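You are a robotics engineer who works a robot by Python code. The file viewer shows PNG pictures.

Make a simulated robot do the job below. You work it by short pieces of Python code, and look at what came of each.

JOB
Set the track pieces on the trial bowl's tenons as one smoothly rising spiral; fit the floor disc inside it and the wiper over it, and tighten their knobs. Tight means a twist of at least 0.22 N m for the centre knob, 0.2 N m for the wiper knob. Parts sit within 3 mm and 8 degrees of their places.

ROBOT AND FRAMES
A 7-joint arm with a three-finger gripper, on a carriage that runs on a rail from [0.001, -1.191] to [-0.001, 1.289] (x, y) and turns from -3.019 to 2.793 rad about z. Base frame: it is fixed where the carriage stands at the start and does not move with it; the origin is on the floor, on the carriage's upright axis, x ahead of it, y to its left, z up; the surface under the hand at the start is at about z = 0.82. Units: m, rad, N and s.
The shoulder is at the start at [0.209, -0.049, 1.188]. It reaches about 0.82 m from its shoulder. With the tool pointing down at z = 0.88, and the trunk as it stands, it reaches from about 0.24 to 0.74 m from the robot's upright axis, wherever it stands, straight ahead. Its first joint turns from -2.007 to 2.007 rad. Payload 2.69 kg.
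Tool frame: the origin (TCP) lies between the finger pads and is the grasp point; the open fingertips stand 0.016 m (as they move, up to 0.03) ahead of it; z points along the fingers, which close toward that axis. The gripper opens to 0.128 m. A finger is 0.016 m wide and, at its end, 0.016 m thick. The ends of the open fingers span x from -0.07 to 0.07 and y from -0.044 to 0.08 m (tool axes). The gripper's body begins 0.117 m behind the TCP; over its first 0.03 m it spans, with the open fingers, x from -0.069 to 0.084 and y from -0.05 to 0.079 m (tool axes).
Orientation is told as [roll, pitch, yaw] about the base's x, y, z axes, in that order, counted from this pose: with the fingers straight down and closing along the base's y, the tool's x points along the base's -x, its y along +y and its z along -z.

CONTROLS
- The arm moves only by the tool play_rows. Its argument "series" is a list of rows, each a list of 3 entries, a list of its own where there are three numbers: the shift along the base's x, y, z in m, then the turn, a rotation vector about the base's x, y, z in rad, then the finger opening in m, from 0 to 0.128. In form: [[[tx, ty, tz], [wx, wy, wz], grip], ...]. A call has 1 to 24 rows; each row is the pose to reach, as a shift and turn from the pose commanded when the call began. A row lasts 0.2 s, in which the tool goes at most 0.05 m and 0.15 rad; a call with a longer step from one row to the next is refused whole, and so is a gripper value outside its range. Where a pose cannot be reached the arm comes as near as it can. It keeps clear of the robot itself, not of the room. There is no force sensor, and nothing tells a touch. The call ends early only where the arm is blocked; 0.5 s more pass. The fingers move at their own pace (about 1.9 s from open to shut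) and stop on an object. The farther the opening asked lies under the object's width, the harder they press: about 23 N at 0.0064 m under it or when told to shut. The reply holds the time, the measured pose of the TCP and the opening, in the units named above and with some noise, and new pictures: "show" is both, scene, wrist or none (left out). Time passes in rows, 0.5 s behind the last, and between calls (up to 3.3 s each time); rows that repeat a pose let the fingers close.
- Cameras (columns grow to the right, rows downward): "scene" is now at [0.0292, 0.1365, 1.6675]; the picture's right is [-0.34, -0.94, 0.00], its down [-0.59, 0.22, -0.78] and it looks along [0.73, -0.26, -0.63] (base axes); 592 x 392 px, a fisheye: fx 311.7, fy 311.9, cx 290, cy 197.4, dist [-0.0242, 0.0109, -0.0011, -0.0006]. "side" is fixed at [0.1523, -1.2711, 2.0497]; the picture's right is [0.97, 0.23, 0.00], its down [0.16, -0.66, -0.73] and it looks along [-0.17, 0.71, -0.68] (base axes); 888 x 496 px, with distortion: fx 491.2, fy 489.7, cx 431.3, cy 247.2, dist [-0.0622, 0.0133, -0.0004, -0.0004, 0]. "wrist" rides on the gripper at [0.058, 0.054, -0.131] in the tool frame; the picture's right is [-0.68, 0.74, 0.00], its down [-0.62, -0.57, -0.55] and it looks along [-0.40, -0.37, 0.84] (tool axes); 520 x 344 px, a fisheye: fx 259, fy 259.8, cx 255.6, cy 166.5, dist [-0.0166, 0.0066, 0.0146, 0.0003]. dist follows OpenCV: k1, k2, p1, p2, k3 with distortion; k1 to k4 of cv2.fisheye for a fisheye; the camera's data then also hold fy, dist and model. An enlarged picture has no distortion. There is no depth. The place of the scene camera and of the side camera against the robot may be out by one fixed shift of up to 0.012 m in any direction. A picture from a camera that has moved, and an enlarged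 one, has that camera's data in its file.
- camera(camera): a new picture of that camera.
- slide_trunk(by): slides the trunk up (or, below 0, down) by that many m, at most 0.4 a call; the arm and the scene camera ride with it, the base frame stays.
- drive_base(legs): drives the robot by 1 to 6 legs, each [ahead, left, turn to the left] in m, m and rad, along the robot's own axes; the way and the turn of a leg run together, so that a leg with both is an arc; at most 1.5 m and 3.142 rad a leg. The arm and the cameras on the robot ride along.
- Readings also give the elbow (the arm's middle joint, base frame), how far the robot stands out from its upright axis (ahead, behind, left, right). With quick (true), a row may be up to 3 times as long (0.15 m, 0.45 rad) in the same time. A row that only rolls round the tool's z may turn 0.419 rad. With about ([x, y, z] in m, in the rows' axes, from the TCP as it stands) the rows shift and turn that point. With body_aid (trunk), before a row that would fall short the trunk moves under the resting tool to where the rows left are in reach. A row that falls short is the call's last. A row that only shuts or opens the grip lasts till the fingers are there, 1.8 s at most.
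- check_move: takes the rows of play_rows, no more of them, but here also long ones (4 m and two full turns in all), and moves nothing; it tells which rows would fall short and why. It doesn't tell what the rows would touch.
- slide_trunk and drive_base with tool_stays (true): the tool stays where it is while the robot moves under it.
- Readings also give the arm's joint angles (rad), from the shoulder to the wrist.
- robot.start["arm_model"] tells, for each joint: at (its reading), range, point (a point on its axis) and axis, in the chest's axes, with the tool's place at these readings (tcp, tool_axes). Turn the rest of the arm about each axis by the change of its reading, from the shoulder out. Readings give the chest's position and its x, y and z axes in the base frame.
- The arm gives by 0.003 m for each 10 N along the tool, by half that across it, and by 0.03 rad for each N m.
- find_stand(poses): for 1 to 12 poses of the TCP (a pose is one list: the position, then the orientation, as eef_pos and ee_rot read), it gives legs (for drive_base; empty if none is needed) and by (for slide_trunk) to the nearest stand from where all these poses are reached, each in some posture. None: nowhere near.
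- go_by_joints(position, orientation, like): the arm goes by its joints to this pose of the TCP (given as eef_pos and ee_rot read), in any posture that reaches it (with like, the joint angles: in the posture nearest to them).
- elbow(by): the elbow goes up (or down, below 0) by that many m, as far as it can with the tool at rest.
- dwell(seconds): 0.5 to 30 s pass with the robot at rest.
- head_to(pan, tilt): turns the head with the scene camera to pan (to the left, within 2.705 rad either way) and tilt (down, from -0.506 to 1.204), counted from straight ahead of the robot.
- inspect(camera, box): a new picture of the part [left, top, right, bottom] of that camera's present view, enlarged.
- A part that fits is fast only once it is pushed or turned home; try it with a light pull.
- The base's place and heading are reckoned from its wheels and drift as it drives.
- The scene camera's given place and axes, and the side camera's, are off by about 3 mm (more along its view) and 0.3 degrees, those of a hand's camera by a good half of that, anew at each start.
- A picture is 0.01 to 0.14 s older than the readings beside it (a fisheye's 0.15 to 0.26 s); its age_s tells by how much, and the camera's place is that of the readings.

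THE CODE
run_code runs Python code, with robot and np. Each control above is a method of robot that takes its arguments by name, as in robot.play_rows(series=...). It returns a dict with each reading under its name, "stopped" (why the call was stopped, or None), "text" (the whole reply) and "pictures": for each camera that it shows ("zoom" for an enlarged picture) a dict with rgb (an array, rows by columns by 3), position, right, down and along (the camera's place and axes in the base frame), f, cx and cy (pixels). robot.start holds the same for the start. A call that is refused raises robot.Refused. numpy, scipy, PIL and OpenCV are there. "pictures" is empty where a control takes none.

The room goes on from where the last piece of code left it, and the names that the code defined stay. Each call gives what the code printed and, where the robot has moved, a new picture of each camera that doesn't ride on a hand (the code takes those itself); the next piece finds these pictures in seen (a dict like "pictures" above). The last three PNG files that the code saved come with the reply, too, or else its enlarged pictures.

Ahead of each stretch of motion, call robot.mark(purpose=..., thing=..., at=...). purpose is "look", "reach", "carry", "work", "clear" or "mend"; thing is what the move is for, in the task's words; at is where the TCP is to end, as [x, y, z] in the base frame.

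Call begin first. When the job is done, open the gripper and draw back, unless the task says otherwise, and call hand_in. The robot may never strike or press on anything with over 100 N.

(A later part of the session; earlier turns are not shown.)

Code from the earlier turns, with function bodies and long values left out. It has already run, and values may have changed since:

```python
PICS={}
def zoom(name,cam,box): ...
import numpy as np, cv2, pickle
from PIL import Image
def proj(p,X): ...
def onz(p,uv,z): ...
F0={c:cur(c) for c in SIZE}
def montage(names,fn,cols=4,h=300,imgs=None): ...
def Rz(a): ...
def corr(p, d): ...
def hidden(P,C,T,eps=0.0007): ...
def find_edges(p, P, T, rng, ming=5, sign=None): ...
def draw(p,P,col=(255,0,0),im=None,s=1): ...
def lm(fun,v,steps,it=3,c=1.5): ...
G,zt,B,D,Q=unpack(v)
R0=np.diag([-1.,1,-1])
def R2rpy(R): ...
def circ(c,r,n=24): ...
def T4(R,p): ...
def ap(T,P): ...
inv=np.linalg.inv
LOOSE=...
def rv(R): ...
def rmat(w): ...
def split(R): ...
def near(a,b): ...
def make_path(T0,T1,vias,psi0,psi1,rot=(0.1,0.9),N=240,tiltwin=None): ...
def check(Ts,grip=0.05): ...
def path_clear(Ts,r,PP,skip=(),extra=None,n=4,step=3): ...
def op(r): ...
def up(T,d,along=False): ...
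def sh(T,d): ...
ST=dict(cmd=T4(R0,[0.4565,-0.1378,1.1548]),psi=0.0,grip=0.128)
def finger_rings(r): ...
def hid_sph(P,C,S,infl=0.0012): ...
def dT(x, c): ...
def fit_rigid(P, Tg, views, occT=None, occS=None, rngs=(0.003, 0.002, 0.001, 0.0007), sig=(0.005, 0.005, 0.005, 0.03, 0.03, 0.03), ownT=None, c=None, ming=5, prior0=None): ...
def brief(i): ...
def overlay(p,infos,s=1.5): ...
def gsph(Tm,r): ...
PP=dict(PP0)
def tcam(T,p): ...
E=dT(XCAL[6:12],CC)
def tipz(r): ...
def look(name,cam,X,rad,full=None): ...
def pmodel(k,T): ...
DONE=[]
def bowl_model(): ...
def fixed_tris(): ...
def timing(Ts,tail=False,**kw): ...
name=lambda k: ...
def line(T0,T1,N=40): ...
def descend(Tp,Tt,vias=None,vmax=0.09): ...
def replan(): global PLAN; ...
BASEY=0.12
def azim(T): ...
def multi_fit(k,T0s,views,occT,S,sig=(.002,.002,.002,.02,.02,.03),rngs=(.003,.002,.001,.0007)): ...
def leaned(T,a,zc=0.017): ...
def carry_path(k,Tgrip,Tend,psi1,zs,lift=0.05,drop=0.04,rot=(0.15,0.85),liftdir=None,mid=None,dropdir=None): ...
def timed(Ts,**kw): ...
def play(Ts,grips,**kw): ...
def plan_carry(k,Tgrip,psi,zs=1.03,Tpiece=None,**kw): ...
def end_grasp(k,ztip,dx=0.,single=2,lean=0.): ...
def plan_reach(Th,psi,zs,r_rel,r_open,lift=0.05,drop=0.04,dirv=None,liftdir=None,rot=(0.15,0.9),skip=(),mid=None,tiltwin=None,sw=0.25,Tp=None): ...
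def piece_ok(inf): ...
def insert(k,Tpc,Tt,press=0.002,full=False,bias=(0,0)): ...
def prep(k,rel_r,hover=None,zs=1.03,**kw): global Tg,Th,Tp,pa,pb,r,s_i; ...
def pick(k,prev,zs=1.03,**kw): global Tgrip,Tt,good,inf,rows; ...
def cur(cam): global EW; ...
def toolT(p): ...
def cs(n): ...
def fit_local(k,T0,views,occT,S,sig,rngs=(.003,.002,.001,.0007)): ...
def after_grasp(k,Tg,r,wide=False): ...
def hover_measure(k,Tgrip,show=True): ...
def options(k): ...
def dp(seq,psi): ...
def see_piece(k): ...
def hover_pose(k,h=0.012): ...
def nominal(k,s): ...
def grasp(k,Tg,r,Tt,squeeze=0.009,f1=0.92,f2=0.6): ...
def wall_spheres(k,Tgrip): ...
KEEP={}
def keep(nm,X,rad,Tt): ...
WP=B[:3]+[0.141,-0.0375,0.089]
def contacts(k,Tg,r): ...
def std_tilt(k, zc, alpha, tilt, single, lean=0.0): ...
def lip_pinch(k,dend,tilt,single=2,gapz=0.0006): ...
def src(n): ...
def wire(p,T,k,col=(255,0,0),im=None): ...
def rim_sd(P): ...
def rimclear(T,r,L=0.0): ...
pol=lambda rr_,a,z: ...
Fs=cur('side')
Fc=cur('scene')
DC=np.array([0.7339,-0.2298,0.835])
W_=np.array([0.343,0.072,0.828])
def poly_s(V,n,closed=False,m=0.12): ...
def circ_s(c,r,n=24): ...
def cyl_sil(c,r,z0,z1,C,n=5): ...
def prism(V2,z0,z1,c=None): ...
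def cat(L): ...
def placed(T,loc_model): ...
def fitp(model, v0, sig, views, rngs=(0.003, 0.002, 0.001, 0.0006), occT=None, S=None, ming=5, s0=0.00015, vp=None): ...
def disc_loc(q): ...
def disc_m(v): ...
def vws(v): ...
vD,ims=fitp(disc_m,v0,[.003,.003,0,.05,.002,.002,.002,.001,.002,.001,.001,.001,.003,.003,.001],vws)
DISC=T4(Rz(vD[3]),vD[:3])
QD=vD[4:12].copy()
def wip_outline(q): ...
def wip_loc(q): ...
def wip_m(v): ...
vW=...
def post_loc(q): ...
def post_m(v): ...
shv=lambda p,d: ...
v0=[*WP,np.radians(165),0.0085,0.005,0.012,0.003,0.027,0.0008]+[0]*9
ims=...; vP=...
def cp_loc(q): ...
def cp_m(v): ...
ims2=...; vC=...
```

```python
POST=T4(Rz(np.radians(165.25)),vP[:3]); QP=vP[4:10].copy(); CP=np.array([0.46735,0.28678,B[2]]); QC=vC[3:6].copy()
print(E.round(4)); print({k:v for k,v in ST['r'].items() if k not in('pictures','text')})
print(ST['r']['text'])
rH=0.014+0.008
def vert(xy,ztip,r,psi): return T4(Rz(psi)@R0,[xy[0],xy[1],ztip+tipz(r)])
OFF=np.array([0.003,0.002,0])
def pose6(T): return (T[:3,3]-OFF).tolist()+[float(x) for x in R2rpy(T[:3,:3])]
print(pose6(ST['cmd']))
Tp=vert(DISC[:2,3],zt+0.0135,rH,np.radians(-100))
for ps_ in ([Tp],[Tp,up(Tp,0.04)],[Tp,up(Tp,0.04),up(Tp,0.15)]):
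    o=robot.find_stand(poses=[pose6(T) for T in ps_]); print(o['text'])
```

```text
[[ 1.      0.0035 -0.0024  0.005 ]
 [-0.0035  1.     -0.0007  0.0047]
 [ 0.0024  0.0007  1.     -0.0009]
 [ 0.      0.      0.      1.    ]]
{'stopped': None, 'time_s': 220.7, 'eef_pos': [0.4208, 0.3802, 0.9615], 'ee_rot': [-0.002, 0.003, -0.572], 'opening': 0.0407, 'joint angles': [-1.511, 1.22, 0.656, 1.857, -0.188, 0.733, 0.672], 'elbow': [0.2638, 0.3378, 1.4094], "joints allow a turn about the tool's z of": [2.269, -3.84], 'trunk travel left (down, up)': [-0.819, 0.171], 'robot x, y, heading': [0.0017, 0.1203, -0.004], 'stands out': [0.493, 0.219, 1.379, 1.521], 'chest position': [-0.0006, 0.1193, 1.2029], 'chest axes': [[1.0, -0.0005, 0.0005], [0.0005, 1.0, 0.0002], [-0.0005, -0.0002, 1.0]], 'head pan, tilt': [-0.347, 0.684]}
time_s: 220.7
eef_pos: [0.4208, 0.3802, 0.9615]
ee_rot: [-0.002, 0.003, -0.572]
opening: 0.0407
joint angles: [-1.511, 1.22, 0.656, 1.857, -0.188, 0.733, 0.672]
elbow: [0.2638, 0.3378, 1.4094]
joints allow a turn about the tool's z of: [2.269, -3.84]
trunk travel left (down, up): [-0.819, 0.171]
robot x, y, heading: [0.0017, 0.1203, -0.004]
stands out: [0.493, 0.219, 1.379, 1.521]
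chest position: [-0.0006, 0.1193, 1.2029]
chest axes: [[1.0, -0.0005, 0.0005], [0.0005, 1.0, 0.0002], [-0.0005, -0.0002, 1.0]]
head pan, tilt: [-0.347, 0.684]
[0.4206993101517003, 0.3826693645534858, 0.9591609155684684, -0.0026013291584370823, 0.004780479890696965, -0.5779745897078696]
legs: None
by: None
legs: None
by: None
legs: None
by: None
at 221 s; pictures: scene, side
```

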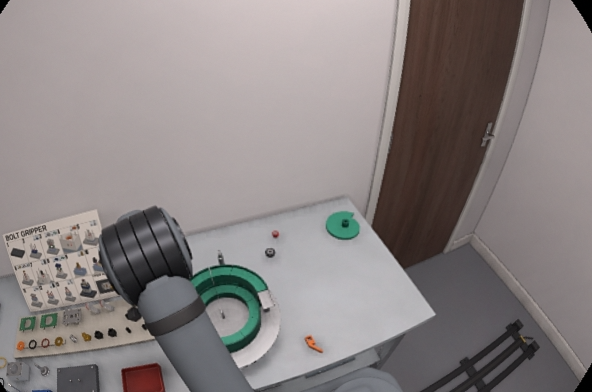

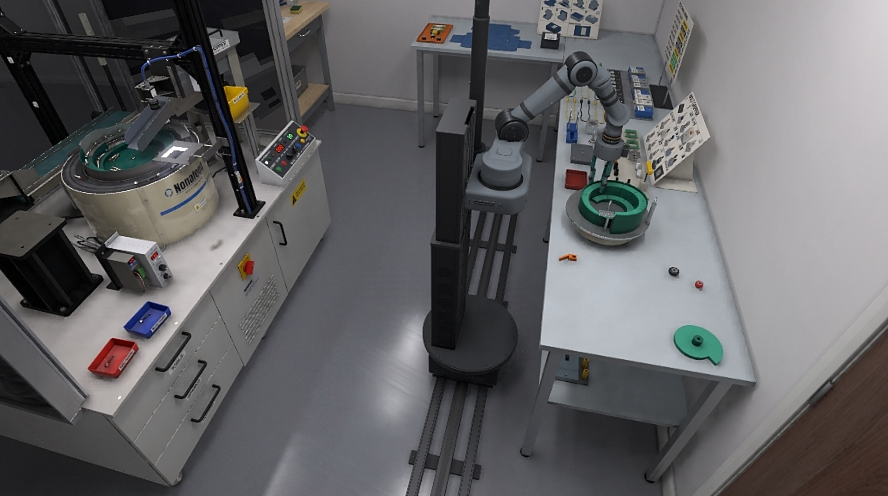

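```python
am=robot.start['arm_model']; print(am)
def tilted(T,a,az,about=None):
    # tool axis tips outward (away from robot) by a about point
    w=a*np.array([np.sin(az),-np.cos(az),0]); c=T[:3,3] if about is None else about
    return dT(np.r_[0,0,0,w],c)@T
def reach_txt(T):
    return check([up(ST['cmd'],0.1),T])
for a in (0,1.5,3,5):
  for h in (0,0.045):
    T=tilted(sh(up(Tp,h),[0,0.35,0]),np.radians(a),0); print(a,h,reach_txt(T)[:330])
```

```text
{'at': [0.31521, 0.03159, -0.0014, 1.98339, -0.38781, 1.37008, -0.73461], 'range': [[-1.95477, 1.95477], [-2.35619, 2.35619], [-0.31416, 2.70526], [0.03491, 2.56563], [-2.86234, 2.86234], [-2.86234, 2.86234], [-3.00197, 3.00197]], 'point': [[0.06, 0.0, -0.1], [0.2093, -0.0487, -0.02], [0.2093, -0.0487, 0.0], [0.2419, -0.0605, 0.2873], [0.3194, -0.0885, 0.2896], [0.456, -0.1378, 0.2263], [0.456, -0.1378, 0.1563]], 'axis': [[0.0, 0.0, -1.0], [0.0, 0.0, -1.0], [0.3399, 0.9405, 0.0], [0.3399, 0.9405, 0.0], [0.8621, -0.3115, -0.3997], [0.5805, 0.6426, -0.5001], [0.0, 0.0, -1.0]], 'slides': [False, False, False, False, False, False, False], 'tcp': [0.4561, -0.1378, -0.0537], 'tool_axes': [[-1.0, 0.0, 0.0], [0.0, 1.0, 0.0], [0.0, 0.0, -1.0]]}
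0 0 every row is in reach
0 0.045 every row is in reach
1.5 0 every row is in reach
1.5 0.045 every row is in reach
3 0 every row is in reach
3 0.045 every row is in reach
5 0 every row is in reach
5 0.045 every row is in reach
at 221 s; pictures: scene, side
```

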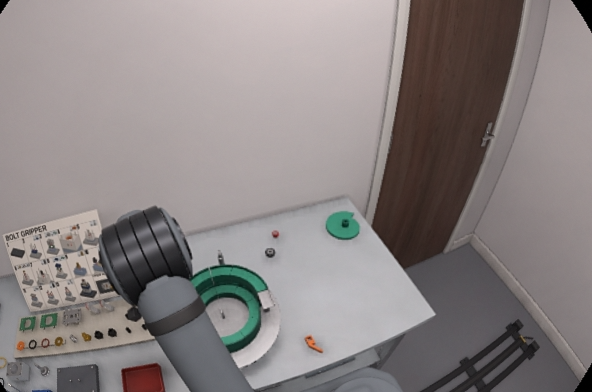

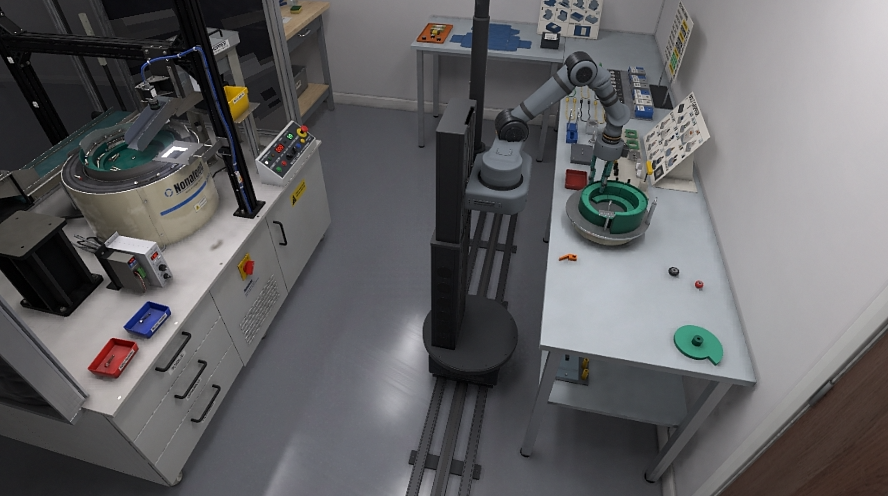

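```python
for dx in (0.004,0.008,0.012): print(dx,reach_txt(sh(Tp,[dx,0.35,0]))[:200])
Th=sh(up(Tp,0.05),[0,0.35,0]); pa=np.radians(-100)
r_rel=0.02875+0.004
p0=ST['cmd'][:3,3]; p1=Th[:3,3]
vias=[p0+[0,0,0.045],p0+[0,0,0.1],np.array([0.5,0.32,1.075]),np.array([0.64,0.2,1.075]),p1+[-0.015,0.012,0.07]]
Ts,_=make_path(ST['cmd'],Th,vias,ST['psi'],pa,rot=(0.15,0.85))
print(path_clear(Ts[4:],r_rel,PP,(),n=4,step=2),'\n',path_clear(Ts[45:],r_rel,PP,(),n=4,step=2))
rows,u=timed(Ts,tail=False,vmax=0.24,v_start=0.08,zone=0.015); print(len(rows),check(rows))
```

```text
0.004 every row is in reach
0.008 every row is in reach
0.012 would fall short: row 2 (row 2: the arm can't take that pose from this posture; short by 0.008 m and 0.017 rad; no clear posture reaches the last pose from here; it does with the tool turned by [0.157
[(2.6, 'p9', 0.03), (5.7, 'p8', 0.02), (6.4, 'p10', 0.03), (12.3, 'wpost', 0.63)] 
 [(12.3, 'wpost', 0.55), (42.9, 'kb', 1.0), (53.6, 'p13', 0.55), (57.2, 'p14', 0.55)]
17 every row is in reach
at 221 s; pictures: scene, side
```

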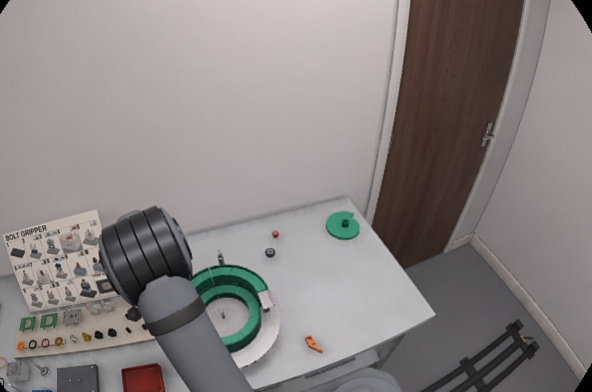

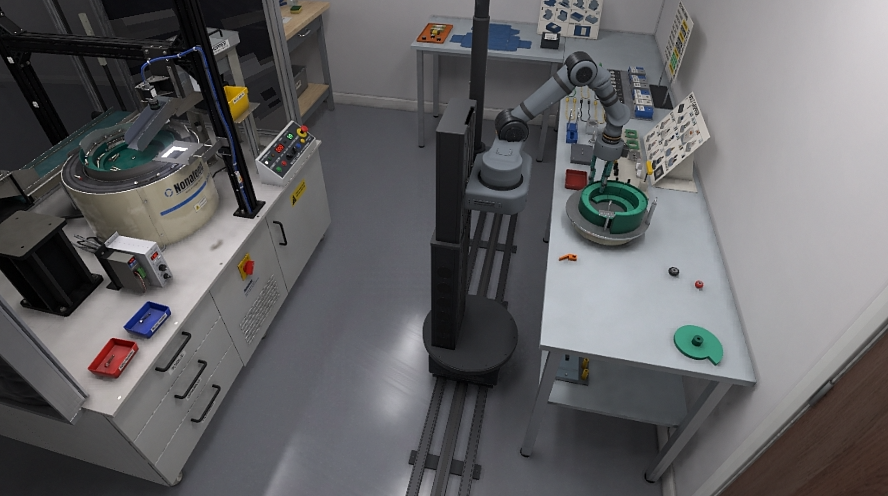

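```python
ps=corr(Fs,D['side']); pc=corr(Fc,D['scene'])
print([onz(ps,uv,zt).round(3) for uv in ([756,383],[733,293],[700,200])],[onz(pc,uv,zt).round(3) for uv in ([347,197],[300,211],[150,246])])
look('tmp','side',[0.85,-0.1,zt],0.25,Fs); Image.fromarray(PICS['tmp']['rgb']).save('a.png')
vias=[p0+[0,0,0.045],p0+[0,0,0.1],np.array([0.47,0.29,1.07]),np.array([0.57,0.17,1.065]),np.array([0.69,0.128,1.0])]
Ts,_=make_path(ST['cmd'],Th,vias,ST['psi'],pa,rot=(0.15,0.85))
print(path_clear(Ts[4:],r_rel,PP,(),n=4,step=2),'\n',path_clear(Ts[45:],r_rel,PP,(),n=4,step=2))
rows,u=timed(Ts,tail=False,vmax=0.24,v_start=0.08,zone=0.015); print(len(rows),check(rows))
```

```text
[array([ 0.893, -0.333,  0.821]), array([0.899, 0.029, 0.821]), array([0.876, 0.561, 0.821])] [array([ 0.896, -0.328,  0.821]), array([ 0.884, -0.106,  0.821]), array([0.891, 0.503, 0.821])]
[(2.6, 'p9', 0.03), (5.7, 'p8', 0.02), (6.4, 'p10', 0.03), (18.5, 'p0', 0.0)] 
 [(37.0, 'p14', 0.57), (37.5, 'wpost', 0.42), (42.0, 'p13', 0.58), (42.9, 'kb', 1.0)]
17 every row is in reach
at 221 s; pictures: scene, side, a.png
```

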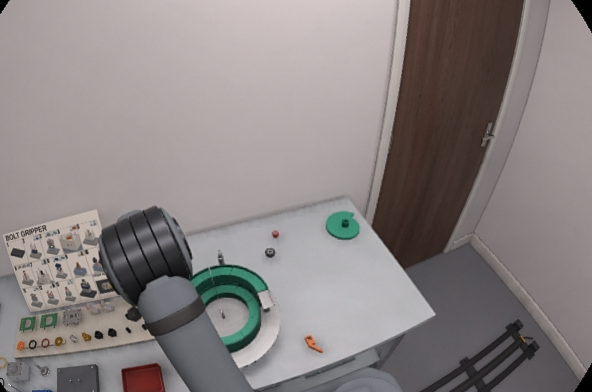

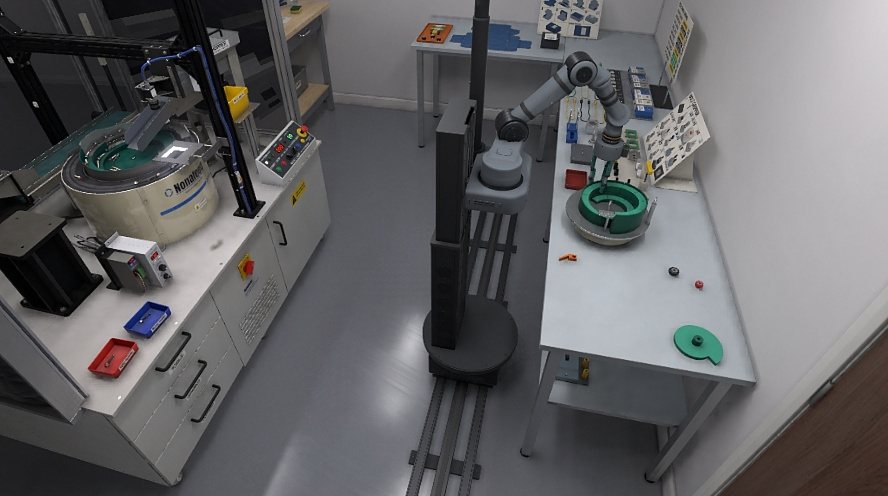

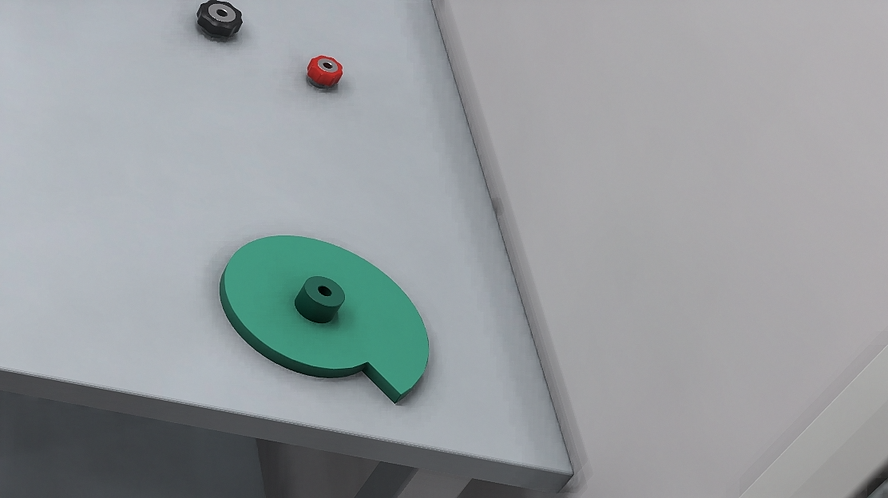

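```python
robot.mark(purpose='clear',thing=name(9),at=ST['cmd'][:3,3].tolist())
play([ST['cmd']],[op(r_rel)])
robot.mark(purpose='reach',thing='floor disc',at=Tp[:3,3].tolist())
rr=play(rows,op(r_rel)); print(rr['stopped'],rr['eef_pos'],rr['ee_rot'],rr['text'][-300:])
Fw=cur('wrist'); Image.fromarray(Fw['rgb']).resize((1040,688)).save('a.png')
Tt=toolT(Fw)
keep('kb_b',[0.7037,0.0768,0.835],0.025,Tt); keep('kr_b',[0.7828,0.0312,0.835],0.025,Tt)
montage(['kb_b','kr_b'],'b.png',cols=2,h=520,imgs=[KEEP[n]['rgb'] if n in KEEP else np.zeros((9,9,3),np.uint8) for n in ('kb_b','kr_b')])
```

```text
t 221.3 rows 1 err mm [ 0.68 -0.84 -0.05] mrad [ 0.2 -4.2  2.5] open 0.0491 q [-1.513, 1.222, 0.66, 1.859, -0.187, 0.726, 0.674] chest 1.2024
t 225.3 rows 17 err mm [ 2.89  0.32 -0.99] mrad [-2.5  2.3 -1.2] open 0.0491 q [-0.218, 0.281, 1.388, 0.469, -0.452, 1.534, 1.23] chest 1.2035
None [0.7336, 0.1192, 0.9099] [-0.004, -0.004, -1.743]  -4.363]
trunk travel left (down, up): [-0.819, 0.171]
robot x, y, heading: [0.0017, 0.1203, -0.004]
stands out: [0.822, 0.218, 1.379, 1.521]
chest position: [-0.0006, 0.1192, 1.2035]
chest axes: [[1.0, -0.0005, 0.0001], [0.0005, 1.0, -0.0001], [-0.0001, 0.0001, 1.0]]
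head pan, tilt: [-0.347, 0.684]
at 225 s; pictures: scene, side, a.png, b.png
```

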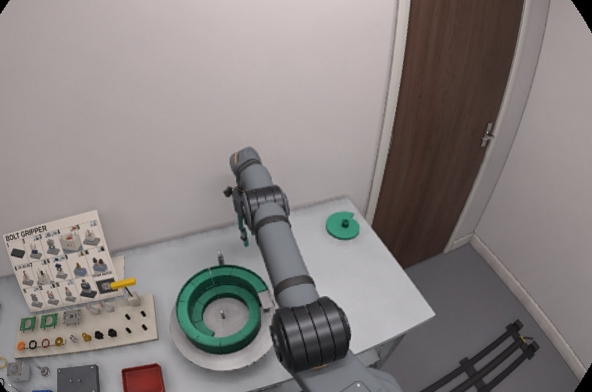

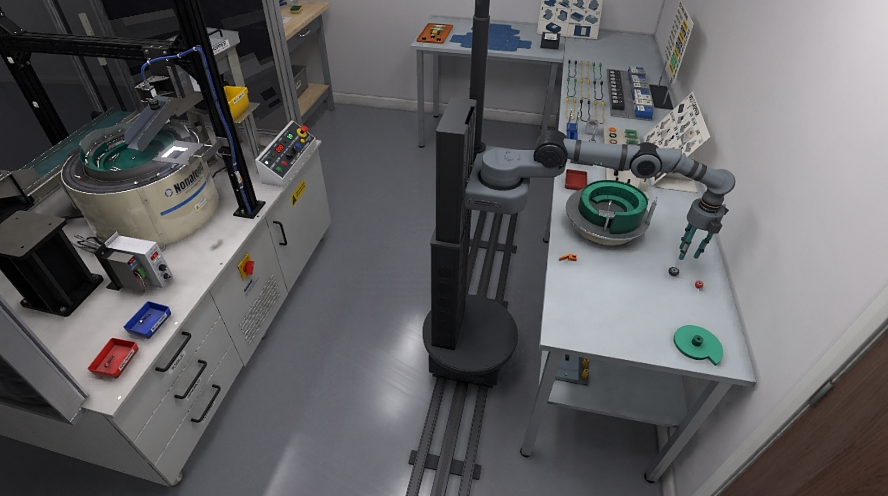

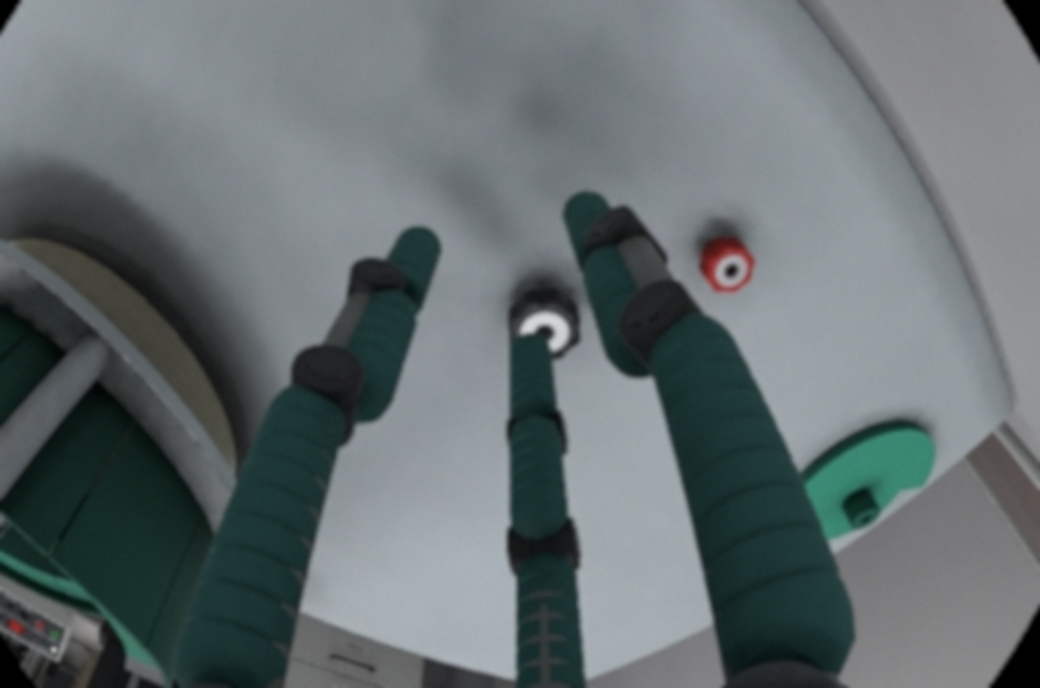

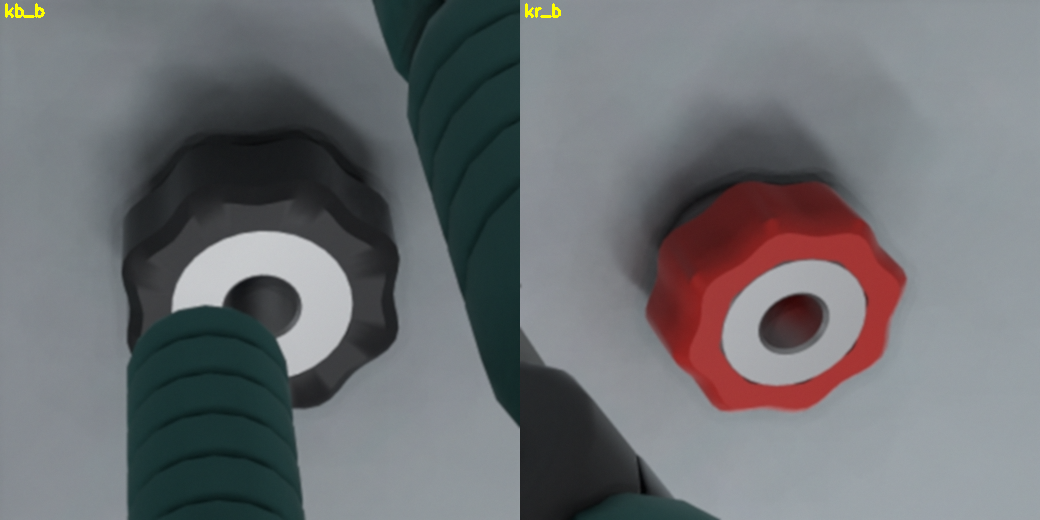

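```python
def drive(dy):
    global BASEY
    r0_=ST['r']; rr=robot.drive_base(legs=[[0,dy,0]]); ST['r']=rr
    d=np.array(rr['eef_pos'])-r0_['eef_pos']; print('drive',rr['stopped'],rr['time_s'],d.round(4),rr['robot x, y, heading'],rr['ee_rot'],rr['opening'])
    ST['cmd']=sh(ST['cmd'],E[:3,:3]@d); BASEY+=dy; return rr
rr=drive(-0.35)
Fw=cur('wrist'); Tm=toolT(Fw); rc=rr['opening']/2+0.008
look('ih','wrist',ap(DISC,[0,0,0.015]),0.1,Fw); look('ih2','wrist',ap(DISC,[0,0,0.025]),0.03,Fw)
def rig(T,x): return dT(x,T[:3,3])@T
def see_obj(T,locm,views,sig,S=None,occT=None,rngs=(.005,.003,.002,.001,.0006),ming=5):
    v,ims=fitp(lambda v:placed(T@T4(rmat(v[3:]),v[:3]),locm),np.zeros(6),sig,views,rngs=rngs,S=S,occT=occT,ming=ming)
    return T@T4(rmat(v[3:]),v[:3]),ims
Td,ims=see_obj(DISC,disc_loc(QD),[cs('ih'),cs('ih2')],[.004,.004,.003,.01,.01,.02],S=gsph(Tm,rc))
Tt=DISC@inv(Td)@Tm; print('true-cmd',((Tt[:3,3]-ST['cmd'][:3,3])*1000).round(2),(rv(Tt[:3,:3]@ST['cmd'][:3,:3].T)*1000).round(1),'to grasp',((Tp[:3,3]-Tt[:3,3])*1000).round(1))
Fs=cur('side'); look('g','side',ap(DISC,[0,0,0.04]),0.05,Fs)
montage(['ih','ih2','g'],'a.png',cols=3,h=500,imgs=ims+[np.asarray(draw(cs('g'),ap(Tt,finger_rings(rc))))])
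```

```text
drive None 228.0 [-0.0011 -0.3507  0.0004] [0.0056, -0.234, -0.001] [-0.004, -0.002, -1.742] 0.0491
vis 256 found 177 good 156 med 0.113
 v  [-2.55, -2.21, 2.1, 7.86, 3.33, -0.36]
 sd [0.03, 0.03, 0.07, 1.03, 1.15, 1.12]
true-cmd [ 3.68 -0.09 -2.1 ] [-7.3  4.4  0.4] to grasp [ -1.3   0.8 -48.1]
at 228 s; pictures: scene, side, a.png
```

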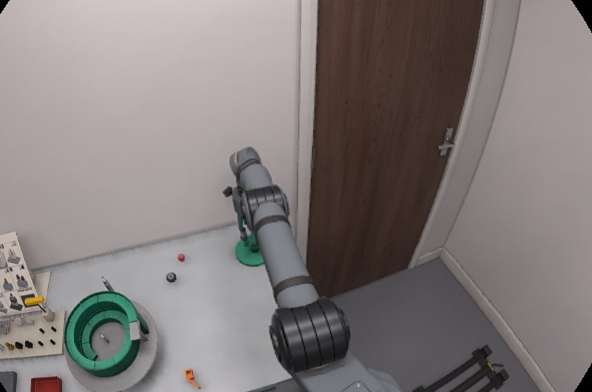

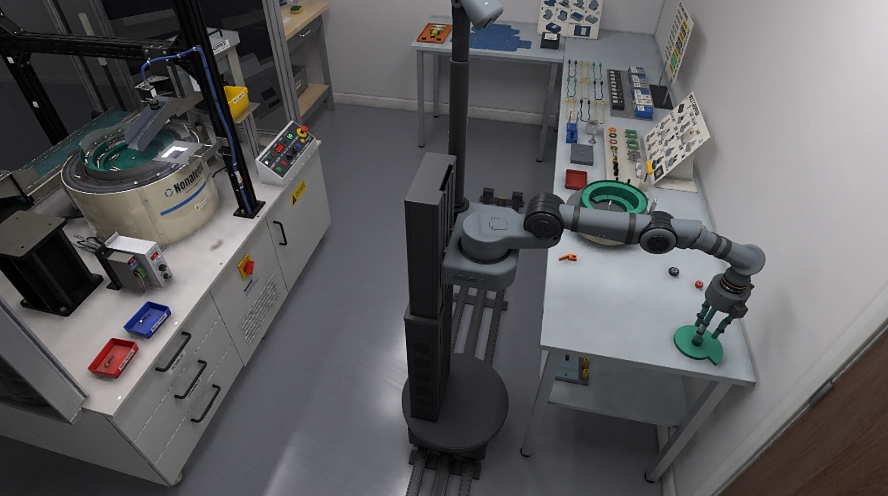

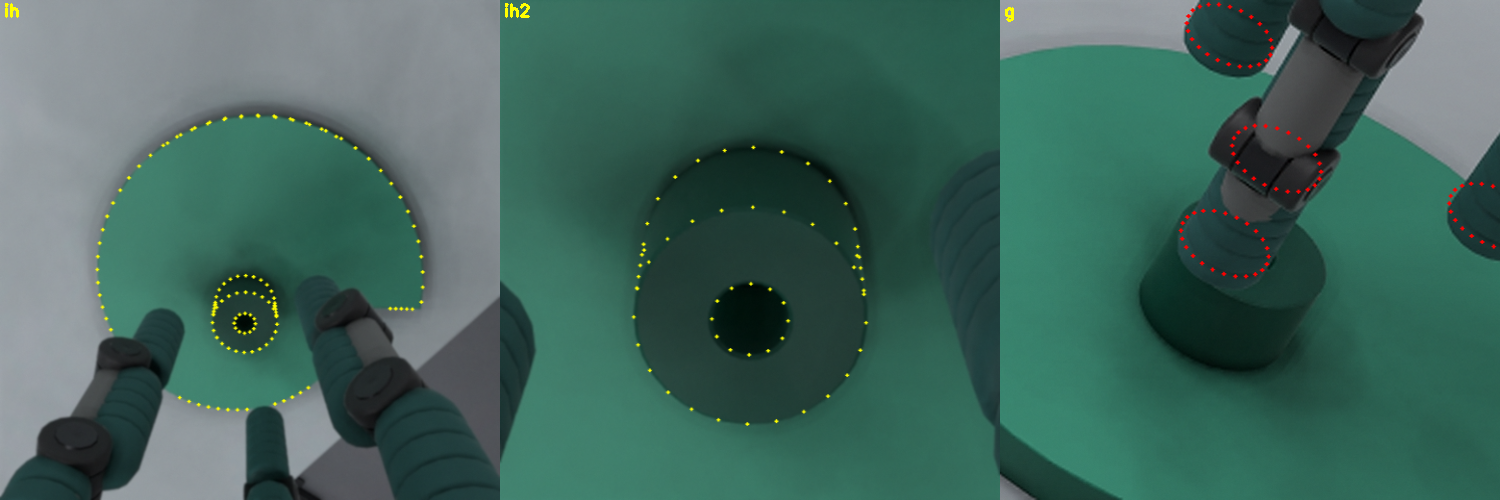

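```python
v,ims=fitp(lambda v:placed(Td@T4(rmat(v[3:6]),v[:3]),disc_loc(np.r_[v[6:12],0,0])),np.r_[np.zeros(6),QD[:6]],[.002,.002,.002,.01,.01,.02,.0001,.00005,.0002,.0002,.0006,.0002],[cs('ih'),cs('ih2')],S=gsph(Tm,rc),rngs=(.0015,.001,.0006))
Td=Td@T4(rmat(v[3:6]),v[:3]); QD[:6]=v[6:12]; Tt=DISC@inv(Td)@Tm
Tp=vert(DISC[:2,3],zt+0.0147,rH,ST['psi']); print('to grasp',((Tp[:3,3]-Tt[:3,3])*1000).round(1),(rv(Tp[:3,:3]@Tt[:3,:3].T)*1000).round(1))
d=np.array([0,0,1.]); h=Tt[2,3]-Tp[2,3]
Ts,rows=descend(Tp,Tt,[Tp[:3,3]+d*h*0.9,Tp[:3,3]+d*h*0.6,Tp[:3,3]+d*h*0.3],vmax=0.07); t=check(rows); print(len(rows),t)
if t.startswith('every'):
    robot.mark(purpose='reach',thing='floor disc',at=Tp[:3,3].tolist())
    rr=play(rows+[rows[-1]],[op(rH+0.006)]*len(rows)+[op(rH)-0.009]); print(rr['stopped'],rr['opening'])
    Fw=cur('wrist'); Tm=toolT(Fw); rc=rr['opening']/2+0.008
    look('ih','wrist',ap(DISC,[0,0,0.015]),0.1,Fw); look('ih2','wrist',ap(DISC,[0,0,0.025]),0.03,Fw)
    Td,ims=see_obj(DISC,disc_loc(QD),[cs('ih'),cs('ih2')],[.002,.002,.002,.02,.02,.03],S=gsph(Tm,rc),rngs=(.003,.002,.001,.0006))
    TgD=inv(Td)@Tm; print(TgD.round(4))
    montage(['ih','ih2'],'a.png',cols=2,h=520,imgs=ims)
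```

```text
vis 256 found 175 good 154 med 0.106
 v  [0.01, -0.07, -0.07, 1.89, 0.09, 0.68, 51.76, 31.03, 11.86, 14.0, 33.18, 4.63]
 sd [0.03, 0.16, 0.5, 2.3, 1.17, 1.3, 0.14, 0.07, 0.27, 0.04, 0.34, 0.04]
to grasp [ -1.5   0.6 -46.9] [ 8.5 -5.8  0.3]
5 every row is in reach
t 230.0 rows 6 err mm [-0.23 -2.04  0.36] mrad [ 7.1 -0.4  1.8] open 0.027 q [-0.206, 0.271, 1.492, 0.435, -0.407, 1.442, 1.26] chest 1.2027
None 0.027
vis 202 found 125 good 112 med 0.096
 v  [-0.15, -0.18, 0.45, 2.75, -6.56, 4.5]
 sd [0.03, 0.04, 0.06, 1.4, 1.22, 1.11]
[[-0.6879  0.7258 -0.0066  0.0004]
 [ 0.7258  0.6879 -0.0027  0.0003]
 [ 0.0025 -0.0067 -1.      0.0415]
 [ 0.      0.      0.      1.    ]]
at 230 s; pictures: scene, side, a.png
```

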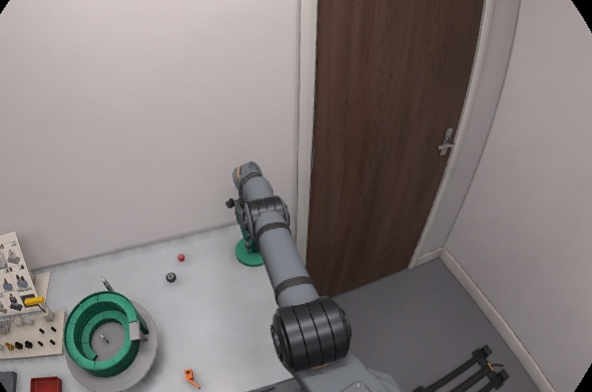

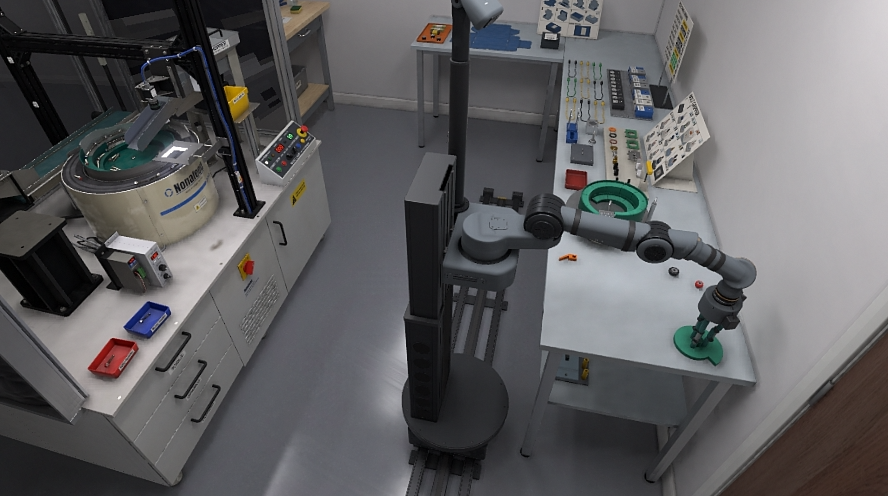

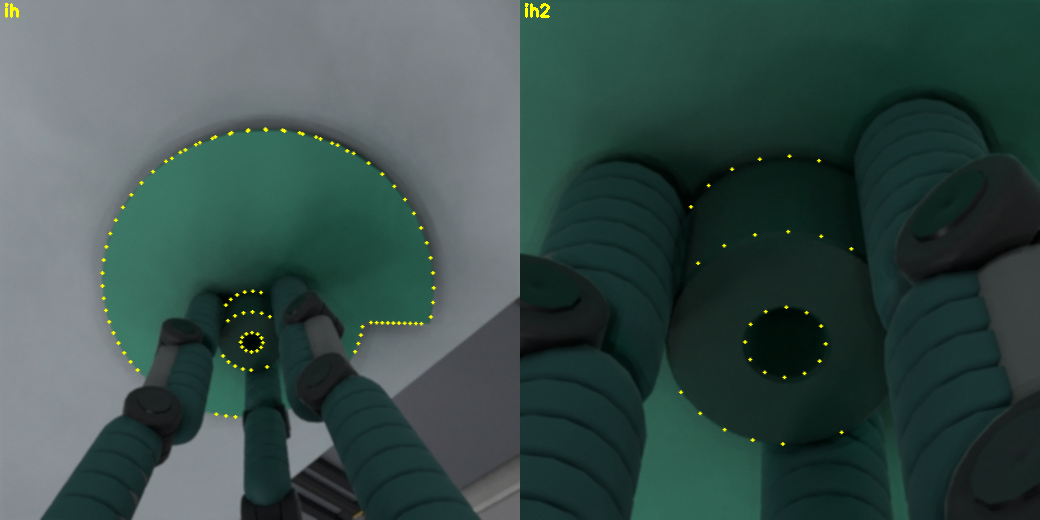

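```python
for n in ('disc','hub'): LOOSE.pop(n,None)
DY=0.264
DSEAT=T4(Rz(B[3]+np.radians(2.5)),CP)
Tend=sh(DSEAT,[0,-DY,0.108])@TgD; pb=near(split(Tend[:3,:3])[1],ST['psi']+np.radians(196)); print(np.degrees(pb))
p0=ST['cmd'][:3,3]; p1=Tend[:3,3]
Ts,_=make_path(ST['cmd'],Tend,[p0+[0,0,0.025],p0+[-0.01,0.01,0.07],p0*0.5+p1*0.5+[0,0,0.05]],ST['psi'],pb,rot=(0.08,0.98))
rows,u=timing(Ts,wmax=1.15,vmax=0.24,v_start=0.08,zone=0.015); t=check(rows); print(len(rows),t)
exD=np.c_[ap(inv(TgD),disc_loc(QD)(np.array([0,0,1.]))[0][72:144:2]),np.zeros(36),np.full(36,5)]
print(path_clear(Ts[20:],rH,PP,(),exD,n=3,step=4))
c=path_clear([sh(Tend,[0,y,0]) for y in np.linspace(0,DY,40)],rH,PP,(),exD,n=3,step=1); print(c)
if t.startswith('every') and c[0][0]>12:
    robot.mark(purpose='carry',thing='floor disc',at=(DSEAT@TgD)[:3,3].tolist())
    rr=play(rows,ST['grip']); print(rr['stopped'],rr['opening'],rr['eef_pos'])
    Fw=cur('wrist'); Tm=toolT(Fw); Td=Tm@inv(TgD)
    look('ih','wrist',ap(Td,[0,0,0.015]),0.1,Fw); look('ih2','wrist',ap(Td,[0,0,0.025]),0.03,Fw)
    Td,ims=see_obj(Td,disc_loc(QD),[cs('ih'),cs('ih2')],[.002,.002,.002,.02,.02,.03],S=gsph(Tm,rc),rngs=(.003,.002,.001,.0006))
    montage(['ih','ih2'],'a.png',cols=2,h=520,imgs=ims)
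```

```text
95.85908676997991
20 every row is in reach
code112:8: RuntimeWarning: divide by zero encountered in scalar divide
  d=np.array([C[0]-c[0],C[1]-c[1]]); L=np.linalg.norm(d); a=np.arctan2(d[1],d[0]); b=np.arccos(min(r/L,0.999))
[(34.8, 'table', 0.0), (75.3, 'chute', 1.0), (77.3, 'p15', 1.0)]
[(20.0, 'chute', 0.28), (20.4, 'p15', 0.28), (24.4, 'p14', 0.62)]
t 234.5 rows 20 err mm [-2.34 -1.57  1.29] mrad [-6.8  7.6 -1.6] open 0.027 q [-0.962, 0.581, 0.379, 1.909, -0.278, 1.002, -1.553] chest 1.203
None 0.027 [0.4619, 0.0189, 1.0501]
vis 196 found 124 good 122 med 0.062
 v  [0.07, 0.06, 0.07, -0.18, 3.73, -4.84]
 sd [0.03, 0.03, 0.06, 1.29, 1.15, 1.17]
at 234 s; pictures: scene, side, a.png
```

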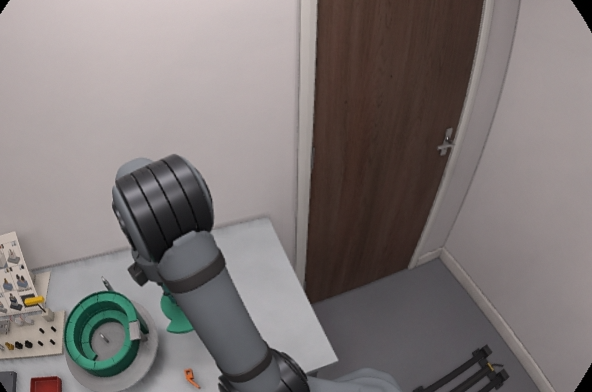

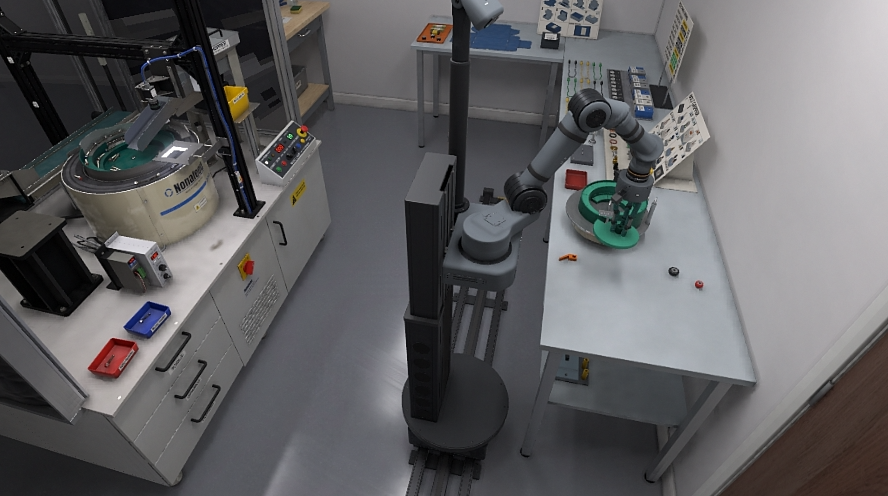

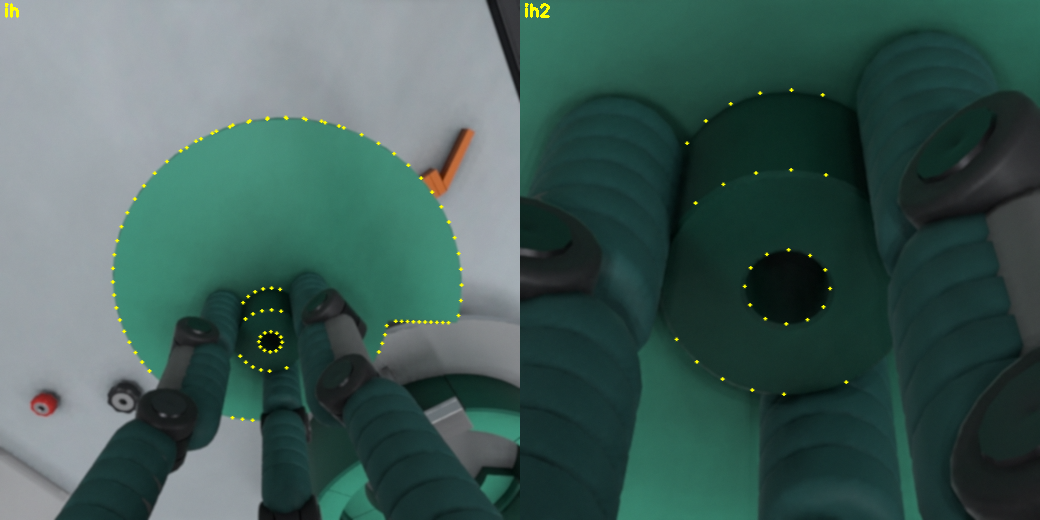

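```python
TgD=inv(Td)@Tm
rr=drive(0.2655)
def track_model(skip=()):
    P,T,own=bowl_model(); ms_=[pmodel(j,PP[j]) for j in DONE if j not in skip]
    return np.vstack([P]+[m[0][::3] for m in ms_]),np.vstack([T]+[m[1][::3] for m in ms_]),np.vstack([own]+[m[2] for m in ms_])
TRK=track_model()
def bowl_fit(Tm,S,occ,boxes=([60,0,260,190],[260,0,460,190],[60,140,260,330],[260,140,460,330]),c=None,sig=(.004,.004,.003,.008,.008,.01),rngs=(.005,.003,.002,.001,.0007)):
    for j,bxx in enumerate(boxes): zoom('bw%d'%j,'wrist',bxx)['cam']='wrist'
    vw=[cs('bw%d'%j) for j in range(len(boxes))]
    dB,infB=fit_rigid(TRK[0],TRK[1],vw,np.vstack([occ,fixed_tris()]),S,ownT=TRK[2],c=Tm[:3,3] if c is None else c,ming=9,sig=sig,rngs=rngs)
    print('bowl ',brief(infB)); return dB,[overlay(q,[infB],1) for q in vw]
def disc_measure():
    Fw=cur('wrist'); Tm=toolT(Fw); S=gsph(Tm,ST['r']['opening']/2+0.008); Td=Tm@inv(TgD)
    look('ih','wrist',ap(Td,[0,0,0.015]),0.1,Fw); look('ih2','wrist',ap(Td,[0,0,0.025]),0.03,Fw)
    Td,ims=see_obj(Td,disc_loc(QD),[cs('ih'),cs('ih2')],[.0005,.0005,.001,.01,.01,.02],S=S,rngs=(.001,.0007,.0005))
    dB,ims2=bowl_fit(Tm,S,placed(Td,disc_loc(QD))(Tm[:3,3]+[.1,0,0])[2],c=Td[:3,3])
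    Td=inv(dB)@Td; Tt=inv(dB)@Tm; e=inv(DSEAT)@Td; print('wrist: rel post mm',((Td[:3,3]-CP)*1000).round(2),'mrad',(rv(Td[:3,:3]@DSEAT[:3,:3].T)*1000).round(1))
    look('s','side',ap(Td,[0,0,0.01]),0.085,F0['side'])
    T2,ims3=see_obj(Td,disc_loc(QD),[cs('s')],[.001,.001,.001,.006,.006,.01],S=gsph(Tt,ST['r']['opening']/2+0.008),occT=np.vstack([TRK[2],fixed_tris()[:24]]),rngs=(.002,.001,.0006))
    print('side : rel post mm',((T2[:3,3]-CP)*1000).round(2),'mrad',(rv(T2[:3,:3]@DSEAT[:3,:3].T)*1000).round(1))
    montage(['ih','b0','b1','side','b2','b3'],'a.png',cols=3,h=480,imgs=[ims[0],ims2[0],ims2[1],ims3[0],ims2[2],ims2[3]])
    return Td,Tt,T2
Td,Tt,T2=disc_measure()
```

```text
drive None 236.7 [ 0.0002  0.266  -0.0004] [-0.0012, 0.0293, 0.007] [0.001, 0.012, 1.678] 0.027
vis 196 found 123 good 101 med 0.132
 v  [-0.0, -0.25, -0.15, -2.58, -0.22, 9.35]
 sd [0.03, 0.04, 0.07, 1.42, 1.23, 1.52]
bowl  vis 470 good 144 med 0.34 x [1.11, 0.44, 2.24, -9.59, -6.52, 5.55] sd [0.19, 0.23, 0.13, 2.42, 1.92, 1.43]
wrist: rel post mm [  0.07   1.78 105.47] mrad [ 9.6  2.  -1.1]
vis 153 found 101 good 82 med 0.145
 v  [-5.01, 13.4, 11.24, 18.19, 5.46, 7.83]
 sd [0.57, 1.09, 0.79, 1.02, 1.1, 2.01]
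side : rel post mm [ -4.13 -11.99 116.58] mrad [-8.1  8.8  6.8]
at 237 s; pictures: scene, side, a.png
```

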